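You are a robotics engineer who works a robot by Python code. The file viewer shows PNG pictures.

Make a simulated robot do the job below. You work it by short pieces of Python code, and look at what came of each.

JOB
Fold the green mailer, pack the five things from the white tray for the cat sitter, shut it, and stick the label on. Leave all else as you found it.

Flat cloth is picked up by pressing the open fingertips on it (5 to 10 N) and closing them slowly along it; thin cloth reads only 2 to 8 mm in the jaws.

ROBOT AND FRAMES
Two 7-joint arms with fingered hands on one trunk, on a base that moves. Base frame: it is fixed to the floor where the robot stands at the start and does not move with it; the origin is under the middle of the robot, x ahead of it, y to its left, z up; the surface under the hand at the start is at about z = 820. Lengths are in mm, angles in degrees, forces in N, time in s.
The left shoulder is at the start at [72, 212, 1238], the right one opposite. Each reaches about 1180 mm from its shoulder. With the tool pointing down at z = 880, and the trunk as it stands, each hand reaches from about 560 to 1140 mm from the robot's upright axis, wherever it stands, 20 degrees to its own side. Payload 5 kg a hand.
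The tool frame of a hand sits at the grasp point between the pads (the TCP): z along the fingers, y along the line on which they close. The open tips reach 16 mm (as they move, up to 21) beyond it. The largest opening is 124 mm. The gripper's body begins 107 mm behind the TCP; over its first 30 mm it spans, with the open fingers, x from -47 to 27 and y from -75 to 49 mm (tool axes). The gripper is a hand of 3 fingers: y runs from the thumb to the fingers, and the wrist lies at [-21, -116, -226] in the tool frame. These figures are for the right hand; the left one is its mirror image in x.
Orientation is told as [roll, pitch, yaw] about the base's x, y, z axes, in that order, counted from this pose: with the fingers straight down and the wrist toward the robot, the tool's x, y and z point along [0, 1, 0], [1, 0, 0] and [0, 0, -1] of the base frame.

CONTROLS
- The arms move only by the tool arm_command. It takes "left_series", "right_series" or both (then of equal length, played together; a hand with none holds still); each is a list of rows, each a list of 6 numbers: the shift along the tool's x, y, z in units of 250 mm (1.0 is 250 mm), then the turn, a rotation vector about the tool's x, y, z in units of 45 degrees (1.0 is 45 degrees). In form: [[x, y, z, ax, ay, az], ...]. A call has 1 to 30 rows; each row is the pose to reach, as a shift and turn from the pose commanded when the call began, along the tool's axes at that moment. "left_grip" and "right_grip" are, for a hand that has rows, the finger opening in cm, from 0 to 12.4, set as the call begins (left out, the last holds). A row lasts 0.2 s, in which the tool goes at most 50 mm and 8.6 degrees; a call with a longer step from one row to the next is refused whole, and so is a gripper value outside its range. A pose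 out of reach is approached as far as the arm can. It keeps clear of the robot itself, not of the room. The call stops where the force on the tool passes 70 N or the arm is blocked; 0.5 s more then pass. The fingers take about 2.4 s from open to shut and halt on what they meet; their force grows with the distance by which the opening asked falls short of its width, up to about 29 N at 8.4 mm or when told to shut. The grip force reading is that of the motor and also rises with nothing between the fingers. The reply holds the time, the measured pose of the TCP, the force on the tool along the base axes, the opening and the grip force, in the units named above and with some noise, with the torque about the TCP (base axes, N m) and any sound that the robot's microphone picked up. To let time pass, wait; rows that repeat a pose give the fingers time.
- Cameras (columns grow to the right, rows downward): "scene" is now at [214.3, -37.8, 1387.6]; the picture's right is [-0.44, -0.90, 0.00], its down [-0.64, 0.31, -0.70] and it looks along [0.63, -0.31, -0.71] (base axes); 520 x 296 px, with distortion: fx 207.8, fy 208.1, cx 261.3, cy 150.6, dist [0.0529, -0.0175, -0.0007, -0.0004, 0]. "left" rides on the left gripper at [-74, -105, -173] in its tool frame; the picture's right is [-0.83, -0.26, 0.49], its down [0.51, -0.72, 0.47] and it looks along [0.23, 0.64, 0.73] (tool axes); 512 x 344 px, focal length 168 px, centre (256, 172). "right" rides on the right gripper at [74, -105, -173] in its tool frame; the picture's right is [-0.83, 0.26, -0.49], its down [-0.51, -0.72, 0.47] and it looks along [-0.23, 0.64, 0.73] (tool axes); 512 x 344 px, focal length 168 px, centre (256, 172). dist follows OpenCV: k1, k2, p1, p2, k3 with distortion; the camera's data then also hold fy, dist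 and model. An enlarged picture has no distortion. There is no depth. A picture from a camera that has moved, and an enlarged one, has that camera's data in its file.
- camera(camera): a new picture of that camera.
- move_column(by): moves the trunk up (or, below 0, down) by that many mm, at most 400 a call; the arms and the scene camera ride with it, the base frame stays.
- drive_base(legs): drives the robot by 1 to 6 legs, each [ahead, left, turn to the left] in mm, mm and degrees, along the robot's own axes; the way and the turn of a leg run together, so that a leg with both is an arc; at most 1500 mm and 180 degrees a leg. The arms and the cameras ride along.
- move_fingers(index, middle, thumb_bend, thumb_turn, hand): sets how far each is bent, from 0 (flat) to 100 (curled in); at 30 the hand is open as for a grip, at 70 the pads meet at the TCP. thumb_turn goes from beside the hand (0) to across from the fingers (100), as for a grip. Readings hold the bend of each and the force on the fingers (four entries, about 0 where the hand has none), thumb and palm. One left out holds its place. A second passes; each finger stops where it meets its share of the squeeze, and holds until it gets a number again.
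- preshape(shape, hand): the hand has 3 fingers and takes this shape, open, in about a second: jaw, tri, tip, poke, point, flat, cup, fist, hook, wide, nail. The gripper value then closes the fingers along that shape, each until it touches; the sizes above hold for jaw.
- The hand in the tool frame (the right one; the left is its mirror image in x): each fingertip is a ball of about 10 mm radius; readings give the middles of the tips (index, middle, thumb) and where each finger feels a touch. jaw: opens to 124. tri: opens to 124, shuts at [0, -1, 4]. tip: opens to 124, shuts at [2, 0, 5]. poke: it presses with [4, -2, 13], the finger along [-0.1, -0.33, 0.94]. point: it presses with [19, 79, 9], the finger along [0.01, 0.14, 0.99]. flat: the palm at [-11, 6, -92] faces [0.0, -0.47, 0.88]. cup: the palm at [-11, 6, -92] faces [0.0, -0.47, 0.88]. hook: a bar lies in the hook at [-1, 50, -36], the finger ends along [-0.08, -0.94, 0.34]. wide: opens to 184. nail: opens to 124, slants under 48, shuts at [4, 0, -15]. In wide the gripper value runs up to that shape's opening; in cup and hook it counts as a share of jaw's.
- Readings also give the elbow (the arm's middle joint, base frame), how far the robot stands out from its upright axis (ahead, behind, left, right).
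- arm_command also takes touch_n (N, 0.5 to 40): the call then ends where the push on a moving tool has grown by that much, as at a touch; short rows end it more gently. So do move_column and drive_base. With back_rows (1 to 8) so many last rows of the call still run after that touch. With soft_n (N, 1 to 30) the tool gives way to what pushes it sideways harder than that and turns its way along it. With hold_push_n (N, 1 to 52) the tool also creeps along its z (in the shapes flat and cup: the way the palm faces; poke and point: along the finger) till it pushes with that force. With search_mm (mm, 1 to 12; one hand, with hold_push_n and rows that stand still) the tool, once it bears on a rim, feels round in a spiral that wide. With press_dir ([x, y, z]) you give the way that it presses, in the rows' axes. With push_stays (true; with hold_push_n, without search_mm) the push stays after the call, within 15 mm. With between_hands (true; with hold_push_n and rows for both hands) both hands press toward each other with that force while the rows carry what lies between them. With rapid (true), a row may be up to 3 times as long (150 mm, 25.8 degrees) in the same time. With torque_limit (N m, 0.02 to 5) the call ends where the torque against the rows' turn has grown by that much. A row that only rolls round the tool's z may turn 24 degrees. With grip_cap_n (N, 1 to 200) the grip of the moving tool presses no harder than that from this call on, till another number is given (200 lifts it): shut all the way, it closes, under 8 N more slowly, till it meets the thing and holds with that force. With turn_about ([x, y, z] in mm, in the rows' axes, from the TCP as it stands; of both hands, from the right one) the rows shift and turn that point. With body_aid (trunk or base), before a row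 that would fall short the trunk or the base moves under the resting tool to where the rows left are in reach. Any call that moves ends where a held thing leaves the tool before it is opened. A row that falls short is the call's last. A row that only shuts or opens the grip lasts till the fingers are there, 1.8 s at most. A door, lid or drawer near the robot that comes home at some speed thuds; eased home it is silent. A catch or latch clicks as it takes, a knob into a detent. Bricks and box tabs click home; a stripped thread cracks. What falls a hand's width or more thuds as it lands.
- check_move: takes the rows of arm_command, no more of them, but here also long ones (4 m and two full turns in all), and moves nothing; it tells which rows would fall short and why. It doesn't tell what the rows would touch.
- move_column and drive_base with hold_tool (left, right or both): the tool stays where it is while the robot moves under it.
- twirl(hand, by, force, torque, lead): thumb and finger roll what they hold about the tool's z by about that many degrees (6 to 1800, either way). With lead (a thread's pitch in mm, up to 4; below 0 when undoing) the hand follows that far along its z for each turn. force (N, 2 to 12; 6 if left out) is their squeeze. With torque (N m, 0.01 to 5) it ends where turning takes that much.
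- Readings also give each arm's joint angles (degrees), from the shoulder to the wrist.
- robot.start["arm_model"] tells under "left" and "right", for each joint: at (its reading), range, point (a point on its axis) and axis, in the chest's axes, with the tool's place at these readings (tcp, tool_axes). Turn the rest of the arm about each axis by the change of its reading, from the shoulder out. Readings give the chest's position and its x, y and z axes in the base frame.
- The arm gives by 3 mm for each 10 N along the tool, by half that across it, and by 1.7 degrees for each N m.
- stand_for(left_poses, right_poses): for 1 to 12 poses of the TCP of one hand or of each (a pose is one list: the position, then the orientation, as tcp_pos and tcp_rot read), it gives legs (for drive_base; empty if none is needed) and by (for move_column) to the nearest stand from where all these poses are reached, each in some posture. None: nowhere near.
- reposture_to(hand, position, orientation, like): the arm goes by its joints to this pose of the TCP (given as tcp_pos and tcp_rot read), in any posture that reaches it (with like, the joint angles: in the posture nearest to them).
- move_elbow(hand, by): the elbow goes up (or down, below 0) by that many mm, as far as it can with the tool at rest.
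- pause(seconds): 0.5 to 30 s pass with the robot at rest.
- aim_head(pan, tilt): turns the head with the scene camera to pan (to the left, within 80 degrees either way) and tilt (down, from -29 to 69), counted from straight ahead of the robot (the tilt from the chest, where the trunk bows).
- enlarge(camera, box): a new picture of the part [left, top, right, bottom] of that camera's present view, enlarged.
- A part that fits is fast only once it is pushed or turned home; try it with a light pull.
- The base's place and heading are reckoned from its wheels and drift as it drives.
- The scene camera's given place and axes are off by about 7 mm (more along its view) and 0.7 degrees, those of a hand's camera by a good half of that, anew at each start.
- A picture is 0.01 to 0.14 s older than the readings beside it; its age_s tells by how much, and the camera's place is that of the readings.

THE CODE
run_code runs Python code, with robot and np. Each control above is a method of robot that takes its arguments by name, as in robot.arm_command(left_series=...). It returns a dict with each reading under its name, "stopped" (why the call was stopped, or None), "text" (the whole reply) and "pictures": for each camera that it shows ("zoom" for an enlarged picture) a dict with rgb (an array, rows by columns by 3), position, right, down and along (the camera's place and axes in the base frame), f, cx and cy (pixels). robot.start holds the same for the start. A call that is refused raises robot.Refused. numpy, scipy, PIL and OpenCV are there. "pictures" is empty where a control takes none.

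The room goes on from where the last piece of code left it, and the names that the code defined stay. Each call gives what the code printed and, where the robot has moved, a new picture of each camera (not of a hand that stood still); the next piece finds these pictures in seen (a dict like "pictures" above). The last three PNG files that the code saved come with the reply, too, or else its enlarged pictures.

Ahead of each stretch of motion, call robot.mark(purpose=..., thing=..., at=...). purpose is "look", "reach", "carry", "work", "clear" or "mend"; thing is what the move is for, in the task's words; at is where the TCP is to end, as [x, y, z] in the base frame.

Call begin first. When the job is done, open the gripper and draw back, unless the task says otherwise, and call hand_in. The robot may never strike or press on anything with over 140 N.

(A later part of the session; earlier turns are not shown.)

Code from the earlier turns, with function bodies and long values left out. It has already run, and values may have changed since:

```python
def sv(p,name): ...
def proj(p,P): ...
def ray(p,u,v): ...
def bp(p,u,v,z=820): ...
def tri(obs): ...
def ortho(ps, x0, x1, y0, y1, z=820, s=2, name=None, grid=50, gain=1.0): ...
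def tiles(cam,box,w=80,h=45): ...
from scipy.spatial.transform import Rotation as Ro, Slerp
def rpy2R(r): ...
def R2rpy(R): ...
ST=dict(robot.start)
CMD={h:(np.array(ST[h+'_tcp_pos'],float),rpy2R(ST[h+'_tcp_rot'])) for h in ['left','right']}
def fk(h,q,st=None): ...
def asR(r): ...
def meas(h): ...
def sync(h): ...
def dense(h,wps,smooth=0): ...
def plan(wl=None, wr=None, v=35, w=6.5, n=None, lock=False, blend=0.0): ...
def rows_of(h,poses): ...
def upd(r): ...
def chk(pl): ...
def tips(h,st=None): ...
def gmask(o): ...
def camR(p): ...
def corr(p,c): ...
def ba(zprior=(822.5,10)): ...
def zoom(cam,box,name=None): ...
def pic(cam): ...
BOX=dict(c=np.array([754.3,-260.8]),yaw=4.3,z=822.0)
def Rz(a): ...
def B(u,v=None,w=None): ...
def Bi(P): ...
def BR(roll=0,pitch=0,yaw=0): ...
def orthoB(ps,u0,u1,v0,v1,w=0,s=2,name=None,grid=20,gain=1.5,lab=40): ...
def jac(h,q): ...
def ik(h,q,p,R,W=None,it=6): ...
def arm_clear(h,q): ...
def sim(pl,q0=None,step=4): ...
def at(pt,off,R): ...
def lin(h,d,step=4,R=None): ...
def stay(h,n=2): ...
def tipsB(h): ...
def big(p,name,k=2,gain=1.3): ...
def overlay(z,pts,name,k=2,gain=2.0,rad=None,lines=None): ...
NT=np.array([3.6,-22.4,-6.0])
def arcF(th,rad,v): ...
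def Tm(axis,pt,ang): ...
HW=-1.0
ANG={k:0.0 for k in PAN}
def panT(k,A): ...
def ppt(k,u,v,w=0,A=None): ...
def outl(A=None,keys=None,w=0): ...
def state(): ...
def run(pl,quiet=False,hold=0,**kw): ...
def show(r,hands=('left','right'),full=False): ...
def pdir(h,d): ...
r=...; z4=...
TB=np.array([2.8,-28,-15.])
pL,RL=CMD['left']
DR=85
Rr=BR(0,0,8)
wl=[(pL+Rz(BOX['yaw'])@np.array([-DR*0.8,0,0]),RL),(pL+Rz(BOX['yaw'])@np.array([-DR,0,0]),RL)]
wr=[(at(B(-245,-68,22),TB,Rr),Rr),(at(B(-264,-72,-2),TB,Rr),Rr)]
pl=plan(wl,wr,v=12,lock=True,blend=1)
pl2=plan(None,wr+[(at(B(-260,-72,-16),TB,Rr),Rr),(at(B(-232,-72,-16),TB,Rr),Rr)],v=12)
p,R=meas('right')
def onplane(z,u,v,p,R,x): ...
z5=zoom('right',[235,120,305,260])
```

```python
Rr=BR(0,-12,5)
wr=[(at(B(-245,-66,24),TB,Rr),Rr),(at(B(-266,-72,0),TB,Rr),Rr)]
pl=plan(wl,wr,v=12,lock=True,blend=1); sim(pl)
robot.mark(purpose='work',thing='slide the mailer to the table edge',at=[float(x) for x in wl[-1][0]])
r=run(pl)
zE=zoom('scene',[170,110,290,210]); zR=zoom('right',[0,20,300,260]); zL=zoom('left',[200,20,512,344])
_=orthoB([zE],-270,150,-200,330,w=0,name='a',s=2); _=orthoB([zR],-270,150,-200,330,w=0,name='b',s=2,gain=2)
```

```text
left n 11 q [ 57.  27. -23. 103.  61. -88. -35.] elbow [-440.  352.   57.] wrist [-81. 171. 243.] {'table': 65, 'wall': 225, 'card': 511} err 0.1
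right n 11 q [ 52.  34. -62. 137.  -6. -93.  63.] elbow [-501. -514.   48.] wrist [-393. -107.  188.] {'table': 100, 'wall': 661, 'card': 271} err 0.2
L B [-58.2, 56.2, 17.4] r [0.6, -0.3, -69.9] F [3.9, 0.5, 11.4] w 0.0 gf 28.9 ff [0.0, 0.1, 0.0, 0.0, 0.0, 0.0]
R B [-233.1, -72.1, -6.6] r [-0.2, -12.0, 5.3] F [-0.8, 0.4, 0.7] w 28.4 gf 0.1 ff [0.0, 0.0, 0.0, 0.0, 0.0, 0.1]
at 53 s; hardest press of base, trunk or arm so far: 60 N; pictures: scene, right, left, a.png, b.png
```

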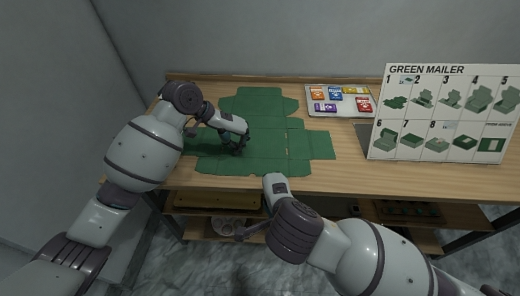

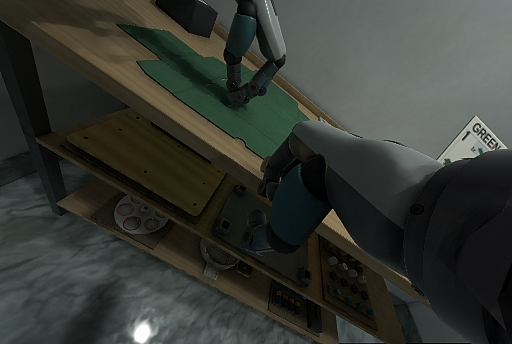

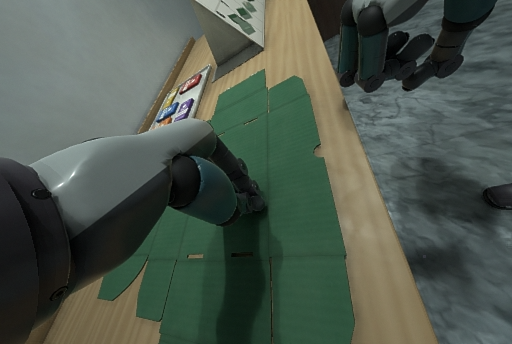

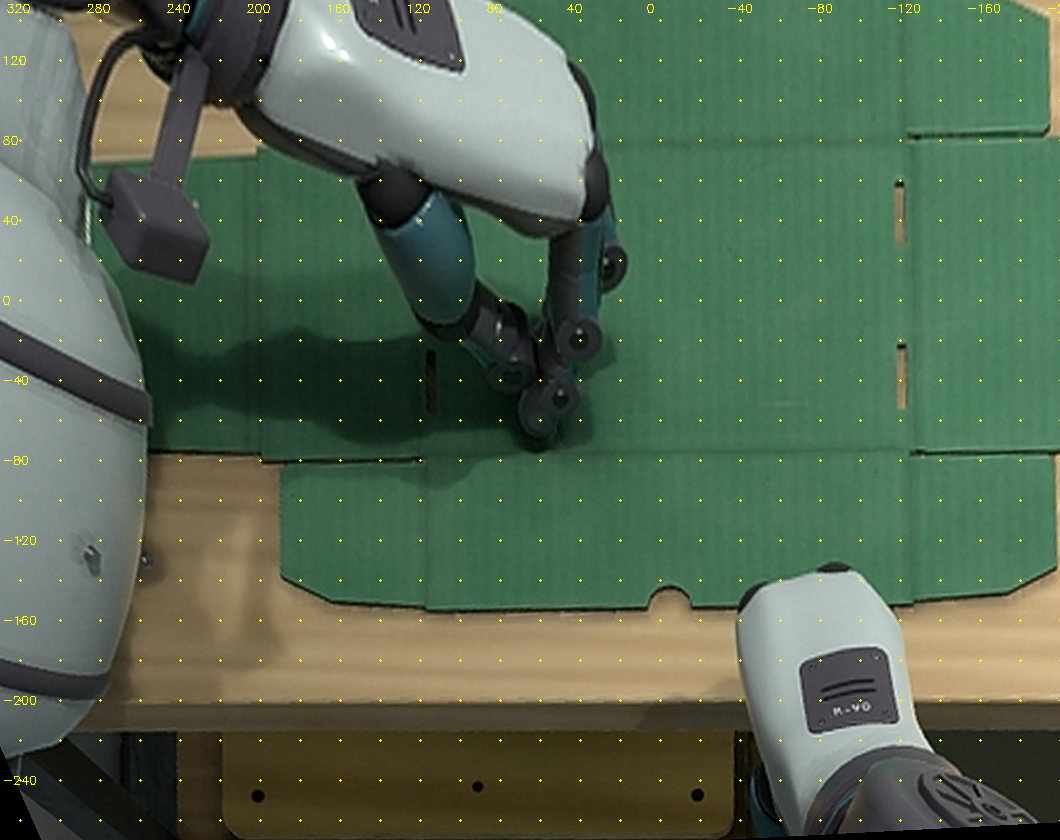

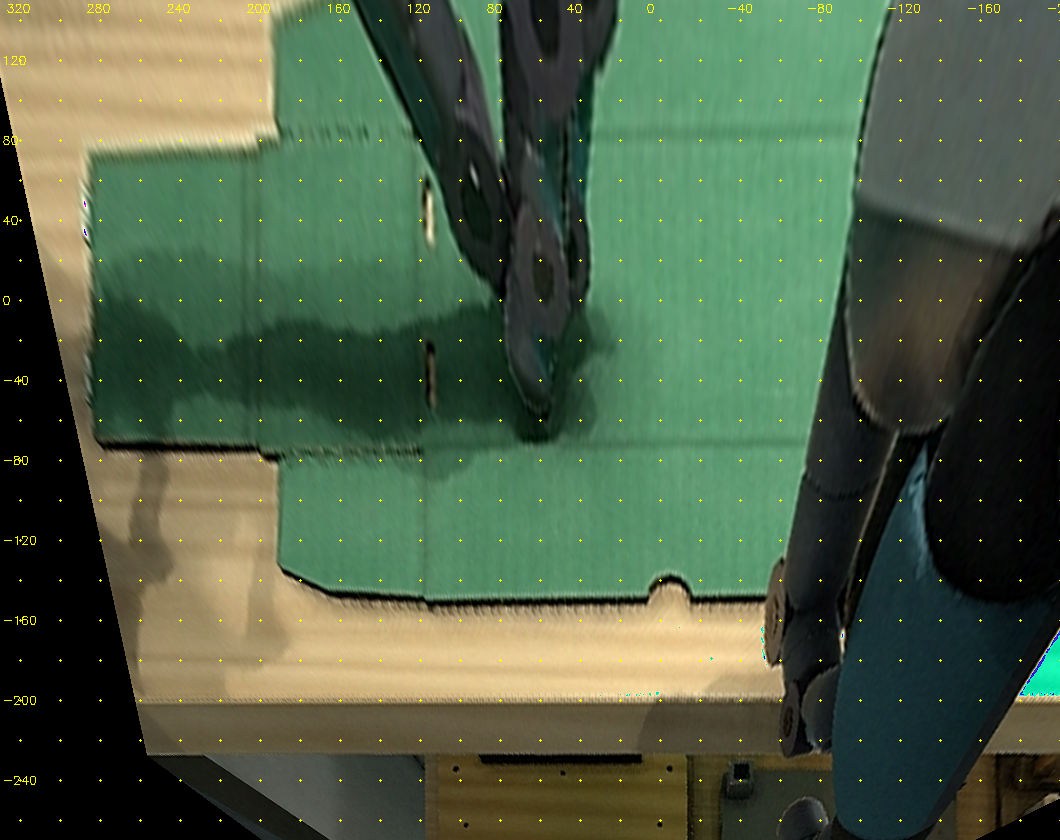

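```python
RL=BR(0,0,-80)
robot.mark(purpose='mend',thing='hold the mailer base down',at=[float(x) for x in B(0,100,12)])
sync('left'); p0=Bi(CMD['left'][0])
pl=plan([(B(p0+[5,4,14]),None),(B(-2,100,36),RL)],None,v=22,blend=1); sim(pl)
r=run(pl)
r=upd(robot.move_fingers(index=22,middle=22,thumb_bend=95,hand='left')); show(r,('left',),True)
r=upd(robot.pause(seconds=0.6)); show(r,('left',),True); print(tipsB('left'))
z2=zoom('scene',[170,85,280,160]); overlay(z2,tips('left'),'b',rad=10,gain=2)
z2=zoom('right',[170,0,300,115]); overlay(z2,tips('left'),'c',rad=10,gain=2.2)
```

```text
left n 4 q [ 65.  27. -23.  90.  70. -93. -50.] elbow [-389.  356.   99.] wrist [ -1. 218. 262.] {'table': 78, 'wall': 220, 'card': 535} err 0.0
L B [-1.9, 99.7, 30.3] r [-0.5, 0.2, -80.3] F [-0.1, -0.3, -1.2] w 0.0 gf 28.8 ff [0.0, 0.0, 0.0, 0.0, 0.0, 0.0]
L B [-2.4, 99.5, 30.2] r [-0.4, 0.3, -80.2] F [0.4, 0.4, -0.1] w 19.8 gf 0.1 ff [0.0, 0.0, 0.1, 0.1, 0.0, 0.0]
   q [65.5, 27.0, -23.5, 89.3, 69.7, -92.6, -49.8] el [-389.  355.   98.] bend [41.0, 34.0, 91.0, 100.0] tips [[-10.4, 50.6, 9.5], [15.0, 63.4, 11.6], [-7.2, 31.1, -19.5]]
L B [-2.4, 99.5, 30.2] r [-0.4, 0.3, -80.2] F [0.6, 0.9, 0.4] w 30.1 gf 0.0 ff [0.1, 0.1, 0.1, 0.2, 0.0, 0.0]
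   q [65.5, 27.0, -23.5, 89.3, 69.7, -92.6, -49.8] el [-389.  355.   98.] bend [31.0, 23.0, 100.0, 88.0] tips [[-8.5, 67.8, 5.2], [15.1, 85.7, 4.7], [-4.5, 34.9, -24.8]]
[[ 0.8 31.3 24.7]
 [27.1 17.7 24.9]
 [-0.7 64.3 54.8]]
at 57 s; hardest press of base, trunk or arm so far: 60 N; pictures: scene, left, b.png, c.png
```

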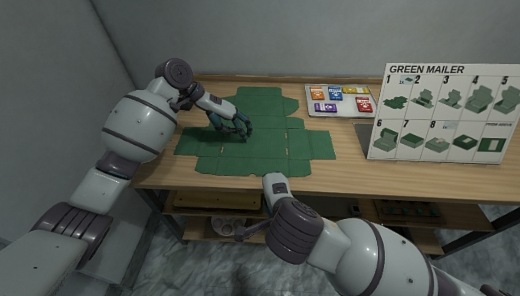

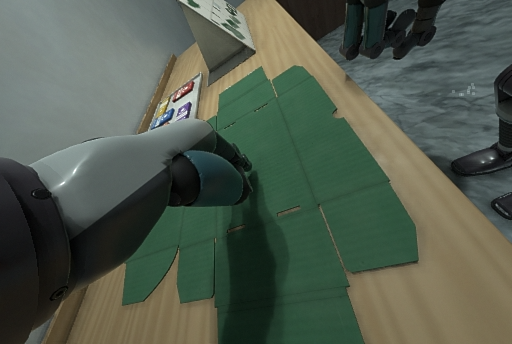

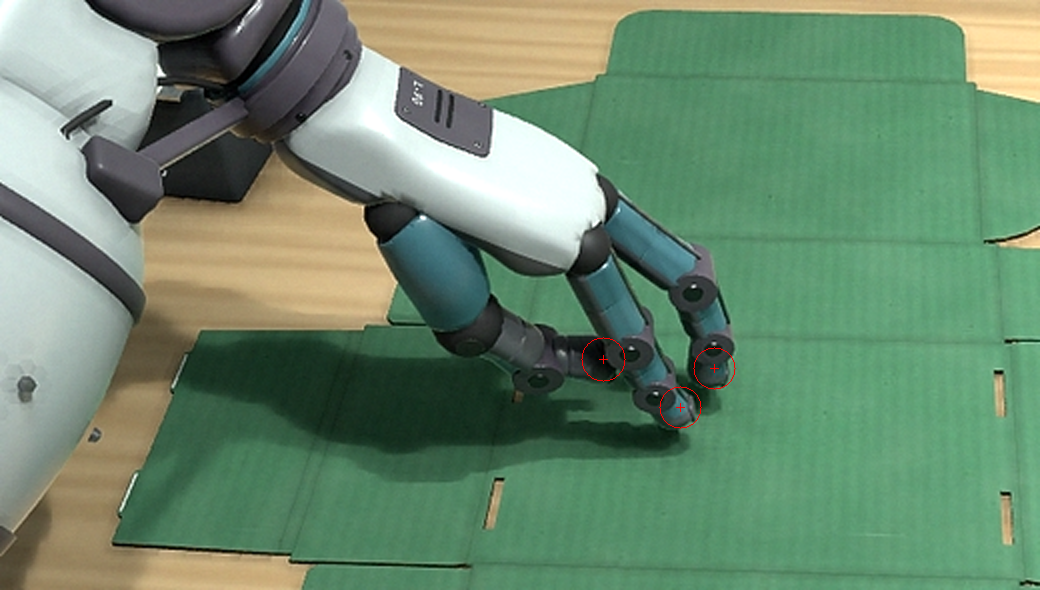

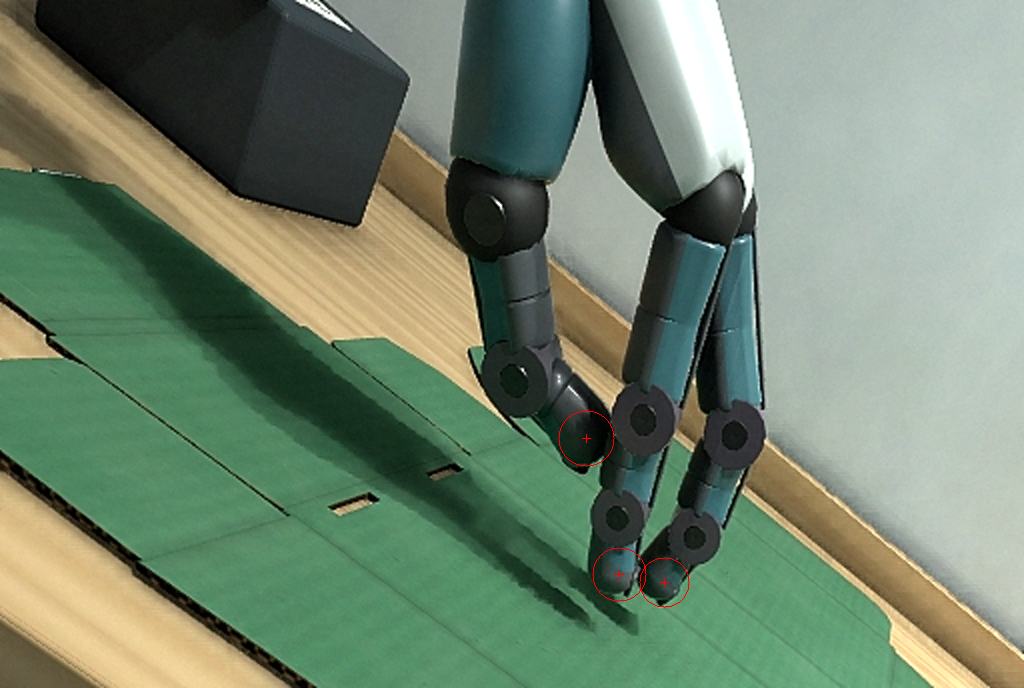

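```python
def TR(R,ax,deg):  # turn about a tool axis
    return R@Ro.from_rotvec(np.eye(3)['xyz'.index(ax)]*np.radians(deg)).as_matrix()
LT=np.array([3,87,4.])
RL2=TR(RL,'x',-7)
print((RL2[:,2]@Rz(BOX['yaw'])).round(2))
robot.mark(purpose='work',thing='hold the mailer base down',at=[float(x) for x in at(B(14,8,10),LT,RL2)])
r=run(plan([(at(B(14,8,18),LT,RL2),RL2)],None,v=8,w=4),quiet=True)
r=run(lin('left',[0,0,-14],step=3),touch_n=3); print(tipsB('left'),ST['left_fingertips'])
r=run(stay('left',4),hold_push_n=8,push_stays=True); print(tipsB('left'),ST['left_fingertips'])
```

```text
[ 0.02 -0.12 -0.99]
STOPPED: stopped in row 4 (left hand): the force on the tool changed by as much as was asked; the commanded pose now lies on the row's line, as far along as the tool got
L B [-4.2, 91.4, 1.9] r [-0.3, -6.8, -80.3] F [-0.4, 0.6, 1.7] w 47.9 gf 0.9 ff [0.0, 1.1, 0.0, 0.0, 0.1, 0.1]
  > left_touch: [-, [15.8, 88.5, 11.0], -]
[[ 1.1  5.7 15.5]
 [26.7  6.6 10.2]
 [ 3.3 67.3 18.1]] [[-9.3, 86.4, -3.3], [16.2, 89.2, 2.2], [3.2, 26.8, -13.1]]
L B [-5.0, 92.0, 0.8] r [-0.3, -7.8, -80.0] F [-1.6, 2.7, 7.8] w 49.2 gf 4.3 ff [0.0, 8.1, 0.0, 0.0, 0.1, 0.0]
  > left_touch: [-, [16.2, 93.9, 11.6], -]
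[[ 0.6  6.5 15.8]
 [25.2  7.8  8.6]
 [ 1.5 70.  17. ]] [[-9.3, 86.4, -3.3], [15.2, 88.4, 4.2], [2.6, 24.8, -13.0]]
at 61 s; hardest press of base, trunk or arm so far: 60 N; pictures: scene, left
```

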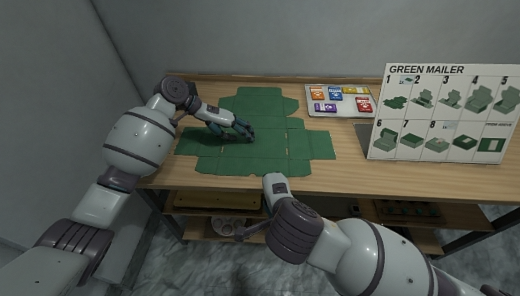

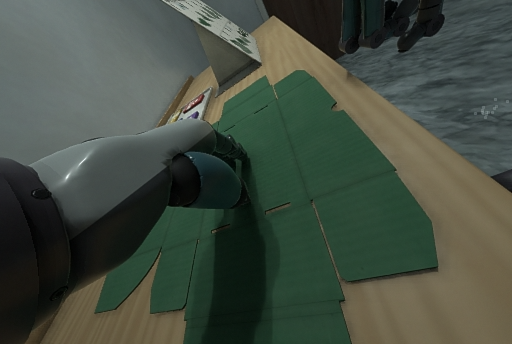

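```python
z2=zoom('scene',[222,112,272,148]); overlay(z2,tips('left'),'b',rad=9,gain=2.2)
uv,_=proj(pic('right'),tips('left')); u,v=uv[1]
z2=zoom('right',[u-40,v-40,u+40,v+14]); overlay(z2,tips('left'),'c',rad=9,gain=2.6)
```

```text
at 61 s; hardest press of base, trunk or arm so far: 60 N; pictures: b.png, c.png
```

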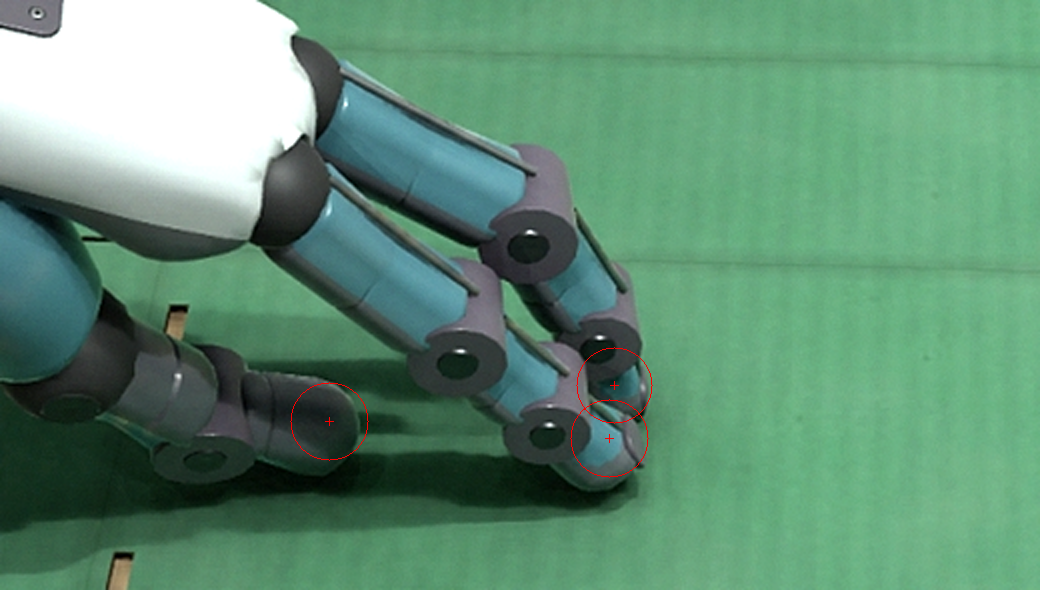

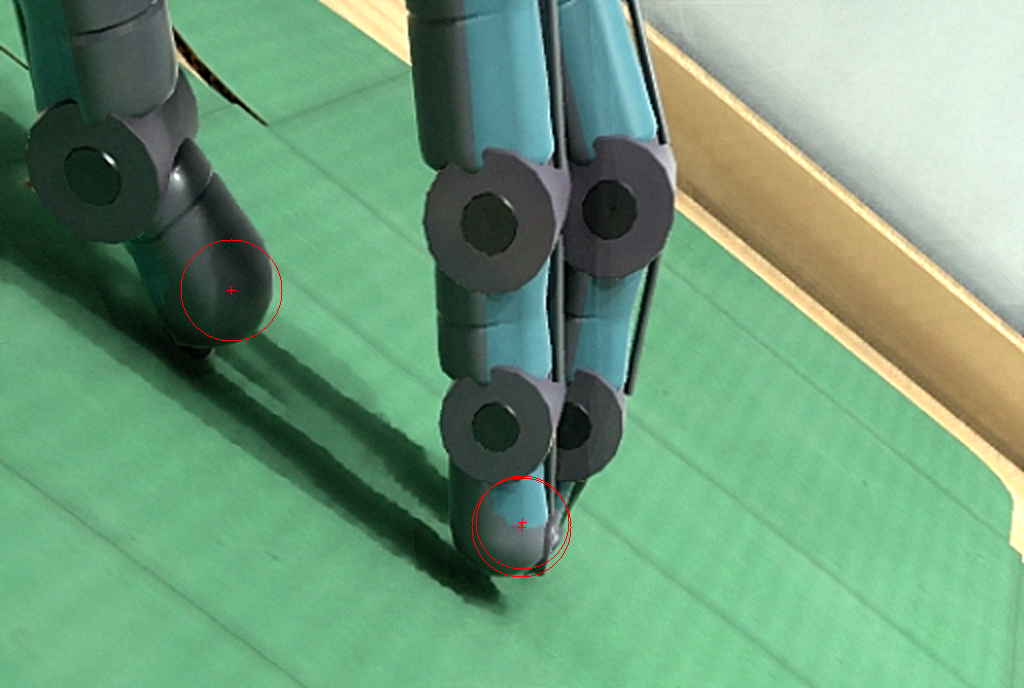

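```python
r=upd(robot.move_fingers(middle=6,hand='left')); sync('left')
LT=np.array([-9.3,86.4,-3.3]); RL3=TR(RL,'x',-1)
r=run(plan([(at(B(12,4,13),LT,RL3),RL3)],None,v=5,w=3),quiet=True)
r=run(lin('left',[0,0,-9],step=3),touch_n=3); print(tipsB('left'),ST['left_fingertips'])
r=run(stay('left',4),hold_push_n=6,push_stays=True); print(tipsB('left'),ST['left_fingertips'])
```

```text
STOPPED: stopped in row 2 (left hand): the force on the tool changed by as much as was asked; the commanded pose now lies on the row's line, as far along as the tool got
L B [5.1, 91.9, 6.2] r [0.0, -0.8, -80.1] F [1.2, -1.1, 2.9] w 58.9 gf 1.2 ff [0.0, 0.0, 0.0, 0.0, 2.7, 0.0]
  > left_touch: [-, -, [4.3, 18.9, 4.8]]
[[  9.3   3.5  11.1]
 [ 40.5 -22.9  20.7]
 [ 13.2  76.9  14.9]] [[-11.1, 87.9, -3.7], [15.1, 119.4, -12.8], [5.4, 16.3, -8.5]]
L B [5.5, 94.1, 1.5] r [0.0, -0.9, -80.1] F [0.5, -0.6, 1.5] w 54.2 gf 1.2 ff [2.1, 0.0, 0.1, 0.0, 0.0, 0.1]
  > left_touch: [[-10.7, 90.9, 2.1], -, -]
[[ 11.3   2.5   9.2]
 [ 40.9 -20.7  16.2]
 [ 14.   71.1  14.4]] [[-10.1, 91.3, -6.3], [15.1, 119.4, -12.8], [4.4, 24.3, -12.5]]
at 66 s; hardest press of base, trunk or arm so far: 60 N; pictures: scene, left
```

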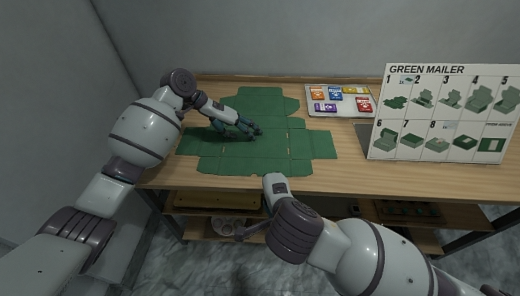

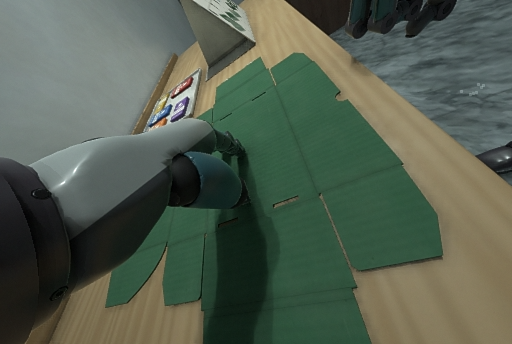

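```python
r=upd(robot.pause(seconds=1)); show(r,('left',),True); print(tipsB('left'))
zE=zoom('scene',[170,100,345,200]); _=orthoB([zE],-220,200,-320,300,w=0,name='a',s=2)
uv,_=proj(pic('right'),tips('left')); u,v=uv[0]
z2=zoom('right',[u-50,v-50,u+50,v+17]); overlay(z2,tips('left'),'c',rad=9,gain=2.6)
```

```text
L B [5.7, 92.1, 3.6] r [0.1, -2.0, -79.8] F [1.3, -0.9, 5.6] w 49.4 gf 3.1 ff [5.5, 0.0, 0.1, 0.1, 0.1, 0.0]
   q [64.0, 26.1, -23.3, 86.8, 69.7, -89.2, -52.7] el [-396.  350.   86.] bend [23.0, 7.0, 98.0, 92.0] tips [[-10.6, 85.1, -1.4], [15.1, 119.4, -12.8], [4.4, 24.3, -12.5]]
  > left_touch: [[-11.4, 85.1, 5.0], -, -]
[[ 10.3   6.6   8. ]
 [ 41.6 -22.2  20.6]
 [ 14.2  69.4  16.9]]
at 67 s; hardest press of base, trunk or arm so far: 60 N; pictures: scene, left, a.png, c.png
```

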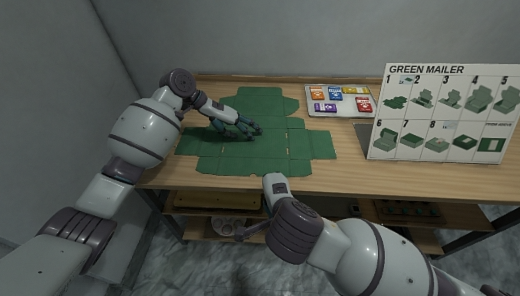

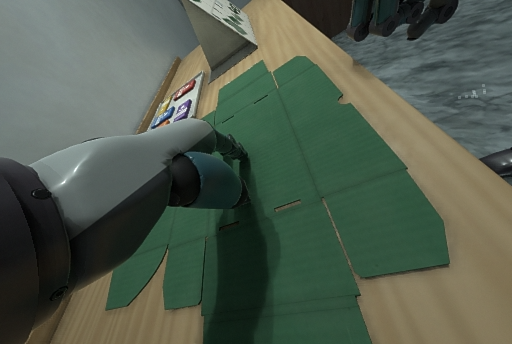

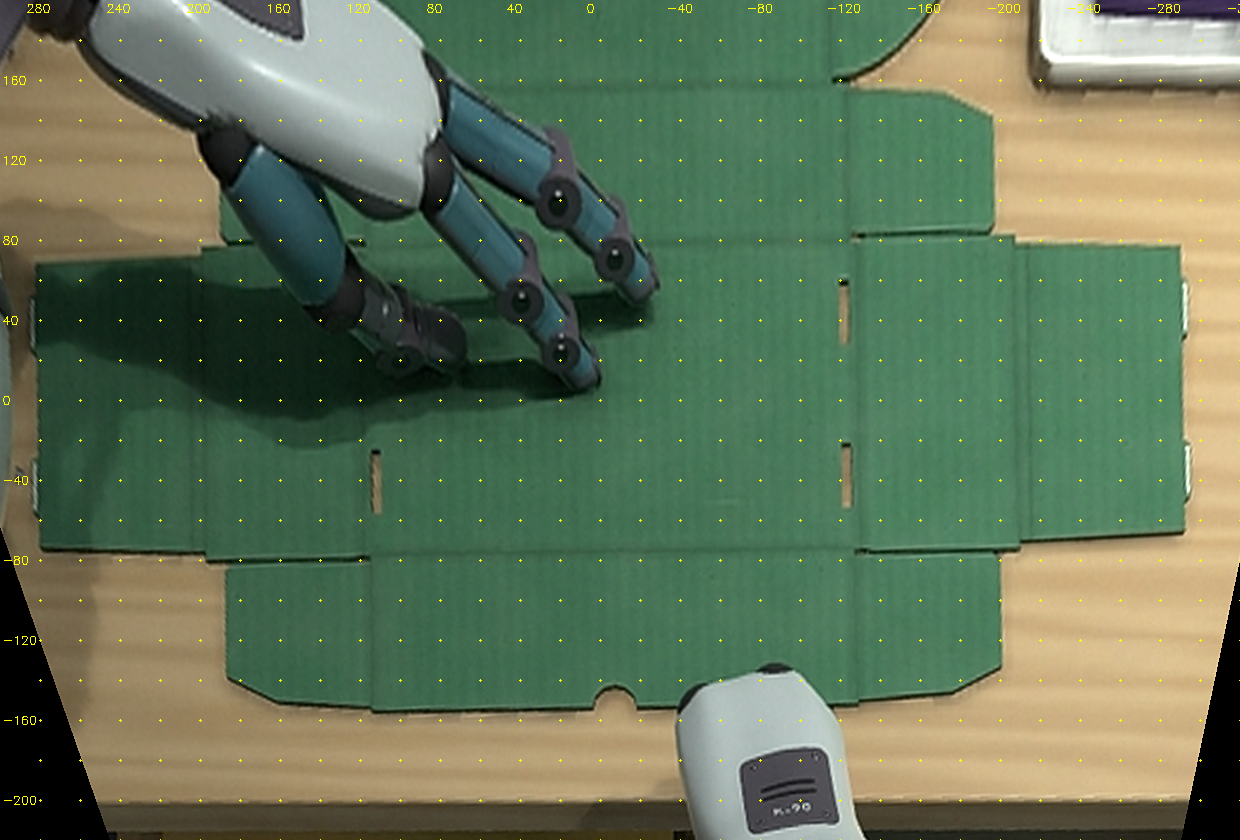

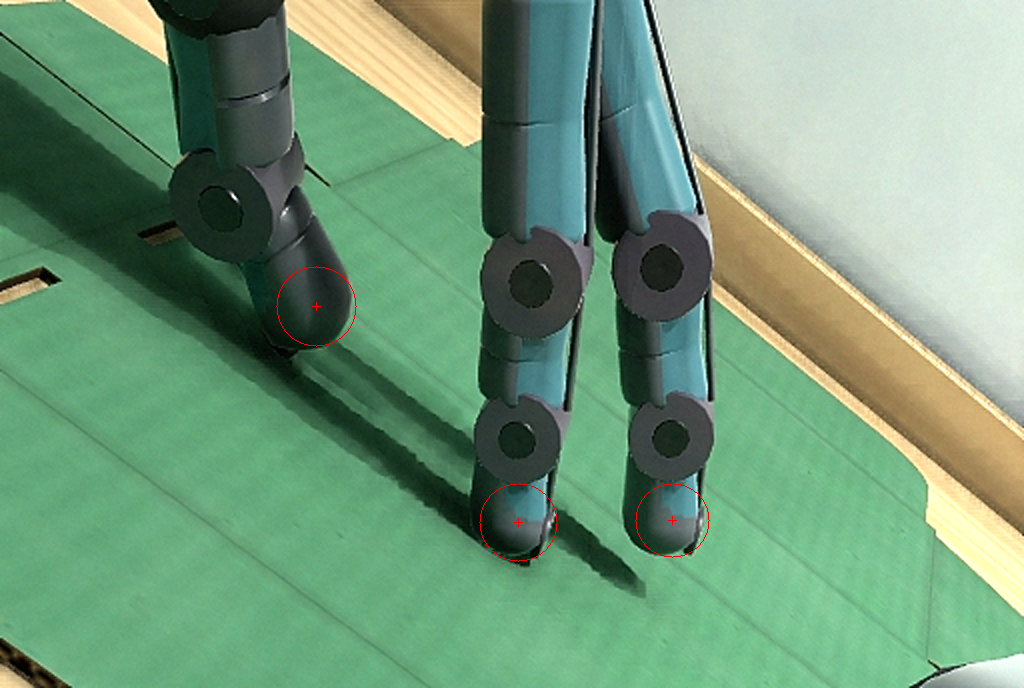

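```python
sync('left')
robot.mark(purpose='work',thing='slide the mailer to the table edge',at=[float(x) for x in CMD['left'][0]+Rz(4.3)@np.array([-86,4,0])])
pl=lin('left',[-86,4,0],step=9); sim(pl)
r=run(pl,hold_push_n=6,push_stays=True,press_dir=pdir('left',[0,0,-1])); print(tipsB('left'))
zE=zoom('scene',[160,110,345,215]); _=orthoB([zE],-280,140,-320,300,w=0,name='a',s=2)
```

```text
left n 10 q [ 55.  31. -21. 102.  71. -89. -46.] elbow [-460.  385.   62.] wrist [-82. 221. 225.] {'table': 62, 'wall': 192, 'card': 555} err 0.1
L B [-79.4, 94.3, 4.1] r [-0.0, -2.5, -79.5] F [2.9, -3.7, 11.7] w 46.3 gf 6.0 ff [12.4, 0.1, 0.0, 0.0, 0.1, 0.0]
  > left_touch: [[-15.9, 78.6, 7.0], -, -]
[[-80.8  13.3   7.3]
 [-42.9 -19.7  22.1]
 [-71.2  72.6  17.3]]
at 69 s; hardest press of base, trunk or arm so far: 60 N; pictures: scene, left, a.png
```

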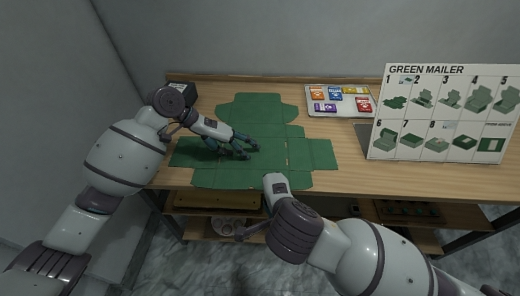

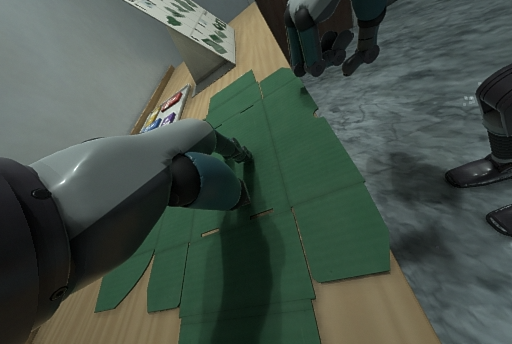

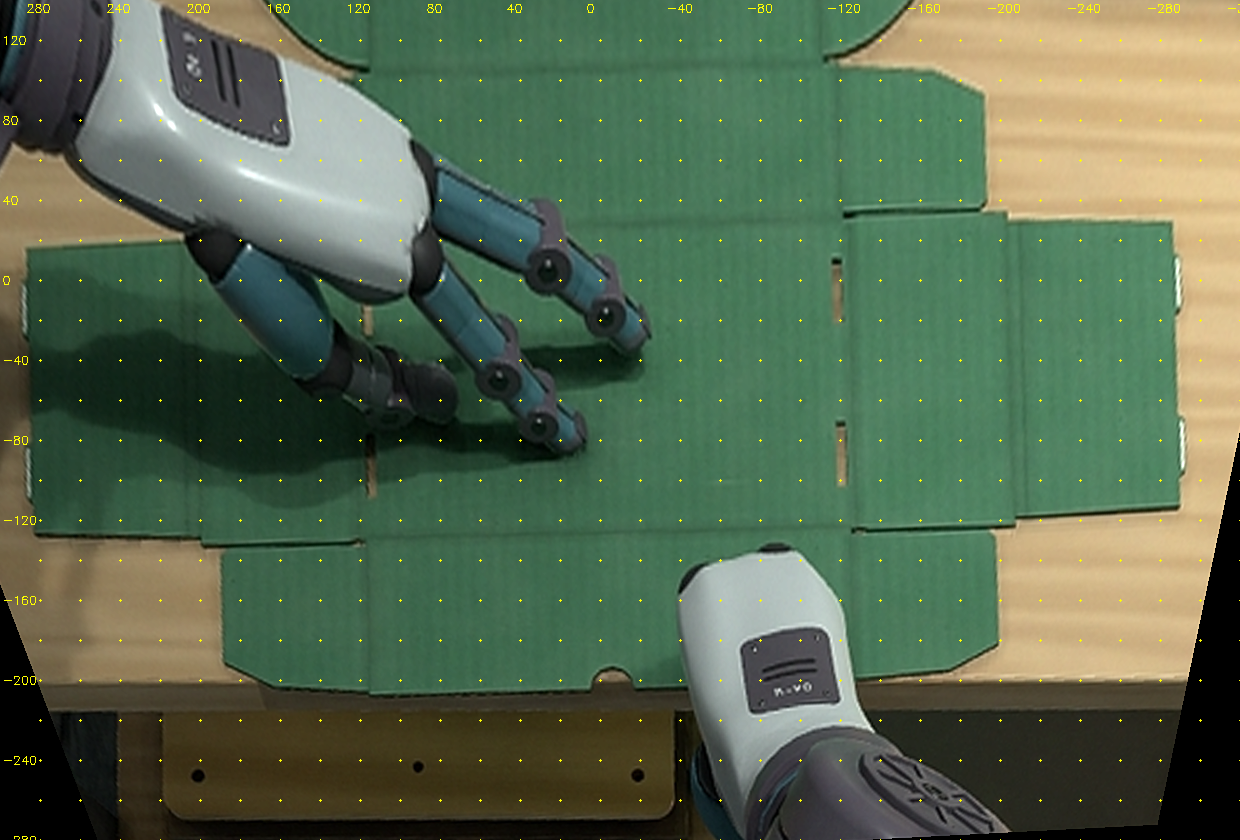

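```python
sync('left'); p0,RL=CMD['left']; b0=Bi(p0)
robot.mark(purpose='work',thing='slide the mailer to the table edge',at=[float(x) for x in B(b0+[20,-4,0])])
r=run(plan([(B(b0+[6,0,12]),RL),(B(b0+[44,-3,13]),RL),(B(b0+[54,-4,6]),RL)],None,v=14,blend=1),quiet=True); print(tipsB('left'))
r=run(lin('left',[0,0,-12],step=3),touch_n=4); print(tipsB('left'))
pl=lin('left',[-34,0,0],step=4); pl['left']=[CMD['left']]*2+pl['left']
r=run(pl,hold=1,hold_push_n=7,push_stays=True,press_dir=pdir('left',[0,0,-1])); print(tipsB('left'))
zE=zoom('scene',[160,110,345,215]); _=orthoB([zE],-280,140,-320,300,w=0,name='a',s=2)
```

```text
!! off left 7.2 1.6
[[-22.8   6.    8.8]
 [  8.6 -21.7  20. ]
 [-18.4  71.6  16.5]]
STOPPED: stopped in row 3 (left hand): the force on the tool changed by as much as was asked; the commanded pose now lies on the row's line, as far along as the tool got
L B [-25.3, 93.9, 4.5] r [0.1, -1.6, -80.3] F [0.7, 0.2, 0.8] w 50.4 gf 0.9 ff [1.2, 0.0, 0.0, 0.0, 0.0, 0.0]
  > left_touch: [[-11.6, 85.9, 6.0], -, -]
[[-21.7   7.    9.4]
 [  9.4 -21.5  21.9]
 [-17.3  71.9  17.4]]
L B [-59.6, 91.7, 1.2] r [0.0, -1.3, -79.9] F [1.5, -0.1, 3.2] w 57.9 gf 1.5 ff [3.7, 0.0, 0.1, 0.0, 0.3, 0.0]
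  > left_touch: [[-18.8, 91.3, 0.8], -, -]
[[-62.8  -2.5   9.1]
 [-24.2 -23.5  17.9]
 [-51.5  69.6  13.9]]
at 75 s; hardest press of base, trunk or arm so far: 60 N; pictures: scene, left, a.png
```

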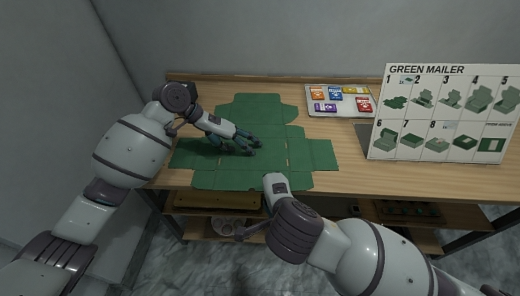

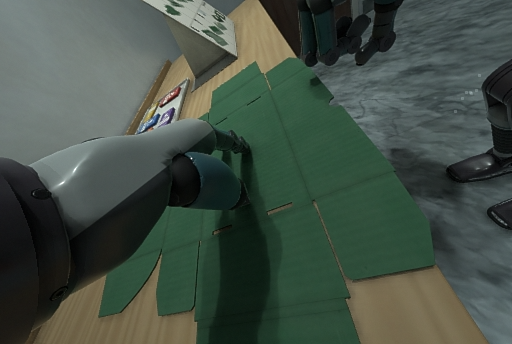

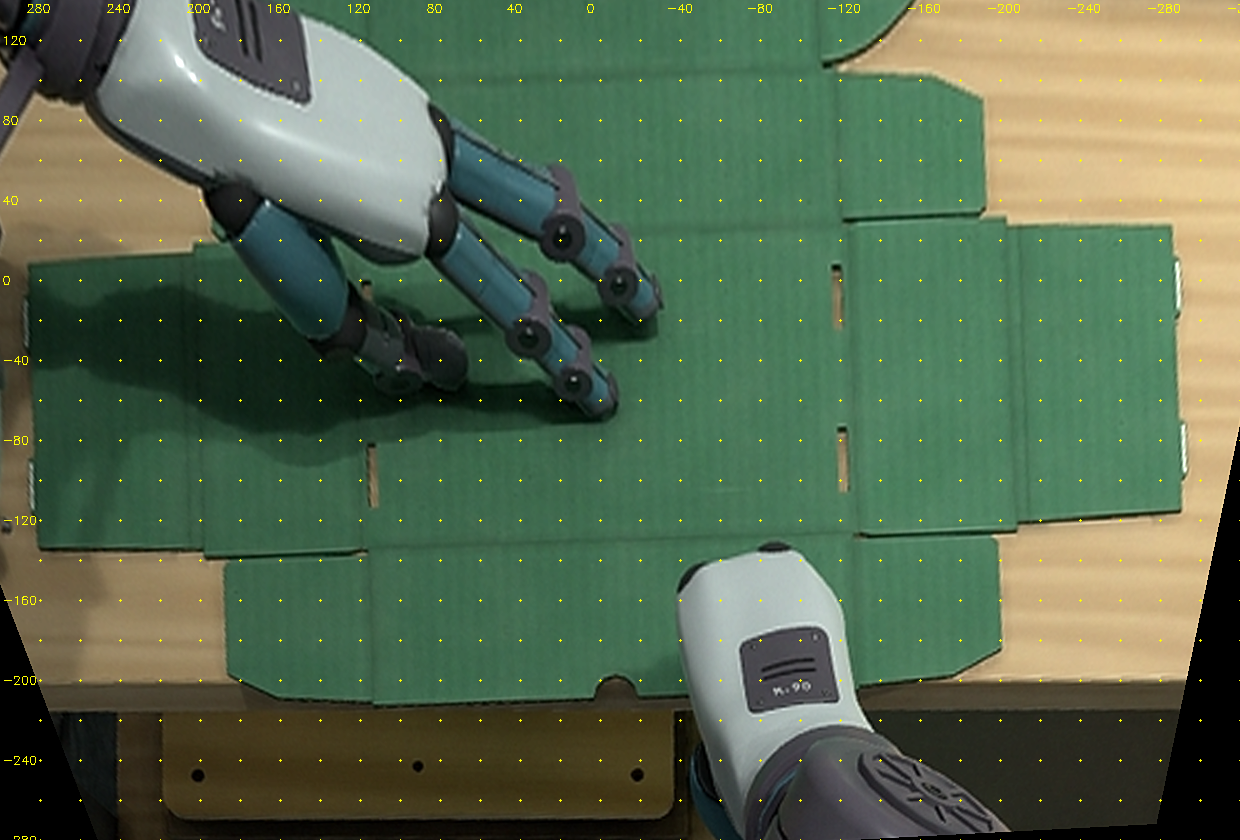

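```python
TAB=dict(c=BOX['c'].copy(),yaw=BOX['yaw'],z=BOX['z'])
def Ti(P): return (np.asarray(P,float)-np.r_[TAB['c'],TAB['z']])@Rz(TAB['yaw'])
def Tb(u,v,w): return np.array([u,v,w],float)@Rz(TAB['yaw']).T+np.r_[TAB['c'],TAB['z']]
def arm_clear(h,q):
    p,R,pts=fk(h,q); el=Ti(pts[3]); wr=Ti(pts[5]); out={}
    S=[(el+(wr-el)*t,r) for t,r in((0,82),(.2,75),(.4,85),(.55,95),(.7,85),(.85,70),(1,75))]
    out['table']=min(np.hypot(max(0,-203-s[0]),max(0,s[2]+2))-r for s,r in S)
    out['wall']=min(660-s[1]-r for s,r in S)
    a=np.array([-30,-410,0.]); b=np.array([140,-410,260.]); d=b-a
    def dc(s):
        t=np.clip(((s-a)@d)/(d@d),0,1); c=a+t*d; c[1]=np.clip(s[1],-835,-410); return np.linalg.norm(s-c)
    out['card']=min(dc(s)-r for s,r in S)
    return el,wr,out
def setbox(du,dv,dyaw):
    BOX['c']=B(du,dv,0)[:2]; BOX['yaw']+=dyaw
setbox(-53,-2.6,1.95)
Rr=BR(0,-12,0)
robot.mark(purpose='reach',thing='front wall of the mailer',at=[float(x) for x in at(Tb(-214,-62,-13),TB,Rr)])
pl=plan(None,[(at(Tb(-245,-66,-13),TB,Rr),Rr),(at(Tb(-224,-62,-14),TB,Rr),Rr)],v=14,blend=1); sim(pl)
r=run(pl)
pl=plan(None,[(at(Tb(-207,-62,-14),TB,Rr),Rr)],v=2.5)
r=run(pl,touch_n=1.5); print(Ti(tips('right')).round(1)); show(r,('left',))
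z4=zoom('left',[270,20,400,130]); overlay(z4,tips('right'),'c',gain=2.2,rad=10)
```

```text
right n 4 q [ 53.  31. -61. 131.  -6. -92.  63.] elbow [-485. -492.   41.] wrist [-353.  -91.  174.] {'table': 144, 'wall': 675, 'card': 327} err 0.2
R B [-142.4, -56.4, -22.1] r [-0.1, -11.9, 0.5] F [0.5, -0.1, 0.0] w 28.4 gf 0.1 ff [0.0, 0.1, 0.0, 0.1, 0.0, 0.1]
  > left_touch: [[-19.6, 90.9, 1.5], -, [2.2, 27.9, -0.2]]
R B [-123.4, -55.9, -21.5] r [-0.1, -11.9, 0.3] F [0.0, -0.7, -0.2] w 28.4 gf 0.1 ff [0.1, 0.0, 0.0, 0.1, 0.6, 0.0]
  > left_touch: [[-19.2, 90.7, 2.2], -, [2.1, 28.3, -0.2]]
  > right_touch: [-, -, [3.2, -22.3, -21.0]]
[[-202.8  -55.3   31.5]
 [-189.8  -76.7   33.2]
 [-207.9  -61.1  -12.5]]
L B [-3.2, 94.4, 0.9] r [-0.1, -1.7, -81.8] F [0.7, -2.2, 5.5] w 56.6 gf 3.1 ff [5.4, 0.0, 0.0, 0.1, 0.9, 0.1]
  > left_touch: [[-19.2, 90.7, 2.2], -, [2.1, 28.3, -0.2]]
  > right_touch: [-, -, [3.2, -22.3, -21.0]]
at 78 s; hardest press of base, trunk or arm so far: 60 N; pictures: scene, right, c.png
```

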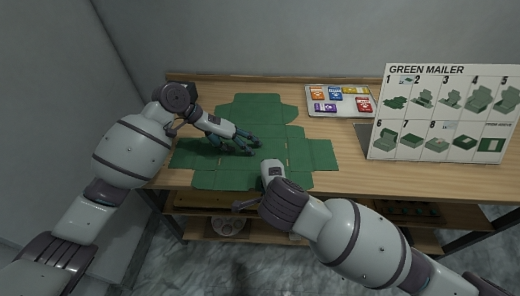

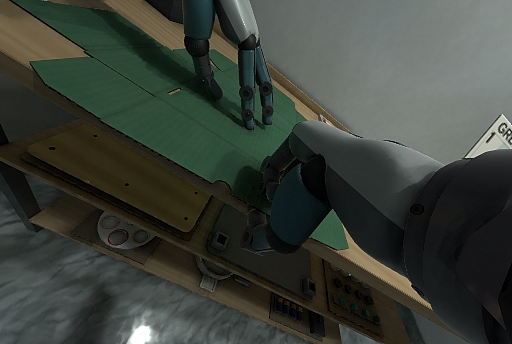

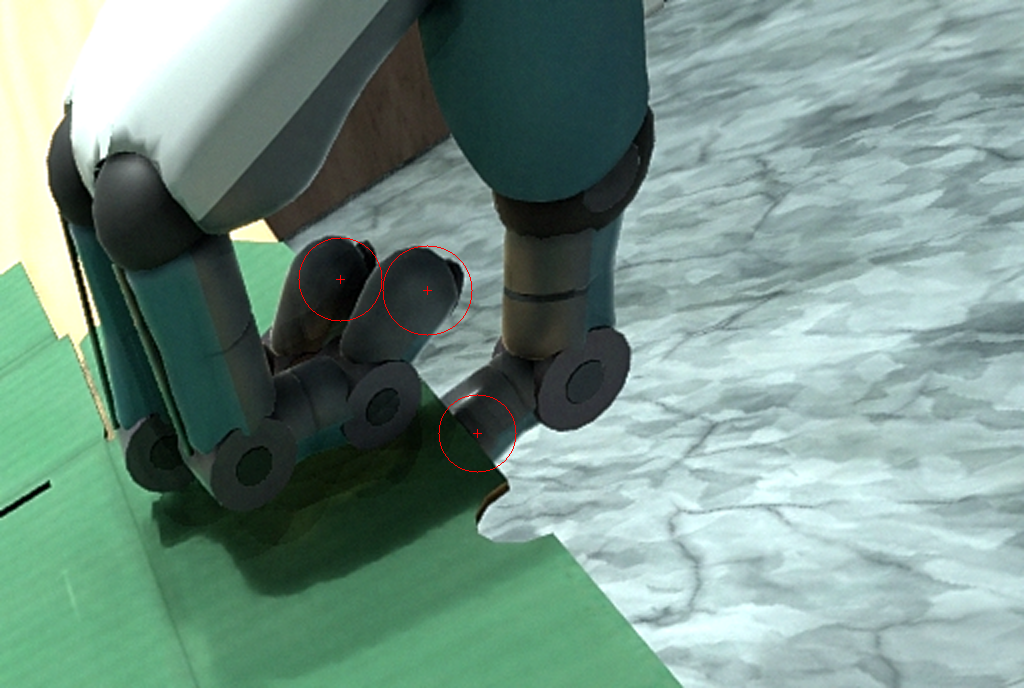

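```python
TB=np.array([2.8,-30.5,-15.7])
def wallF(th,rho,off,v): 
    a=np.radians(th); return B(-77-rho*np.cos(a)-off*np.sin(a),v,HW+rho*np.sin(a)-off*np.cos(a))
b0=Bi(tips('right')[2]); print(b0)
wp=[(at(B(b0+[-1,0,8]),TB,Rr),Rr),(at(B(b0+[-0.5,-2,20]),TB,Rr),Rr)]+[(at(wallF(th,rho,11.5,v),TB,Rr),Rr) for th,rho,v in((25,74,-58),(35,71,-62),(47,69,-66),(60,68,-70))]
robot.mark(purpose='work',thing='fold up the front wall',at=[float(x) for x in wp[-1][0]])
r=run(plan(None,wp,v=7),hold=2); show(r,('left',))
ANG['F']=60
overlay(zoom('left',[200,20,460,300]),None,'a',lines=outl(),k=2,gain=1.8)
overlay(zoom('right',[0,60,310,300]),None,'b',lines=outl(),k=2,gain=2.2)
```

```text
[-156.77027633  -53.19356779  -12.49330314]
R B [-87.0, -71.4, 44.6] r [-0.2, -12.1, 0.5] F [-3.8, 1.1, -3.0] w 29.7 gf 2.4 ff [0.0, 0.0, 0.1, 0.0, 4.3, 0.0]
  > left_touch: [[-17.8, 92.5, 0.1], -, [2.4, 28.9, -0.3]]
  > right_touch: [-, -, [3.6, -22.8, -19.2]]
L B [-3.0, 95.2, 2.5] r [-0.0, -1.9, -81.4] F [4.4, -2.2, 7.5] w 56.5 gf 3.5 ff [6.7, 0.1, 0.0, 0.0, 0.8, 0.0]
  > left_touch: [[-17.8, 92.5, 0.1], -, [2.4, 28.9, -0.3]]
  > right_touch: [-, -, [3.6, -22.8, -19.2]]
at 81 s; hardest press of base, trunk or arm so far: 60 N; pictures: scene, right, a.png, b.png
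```

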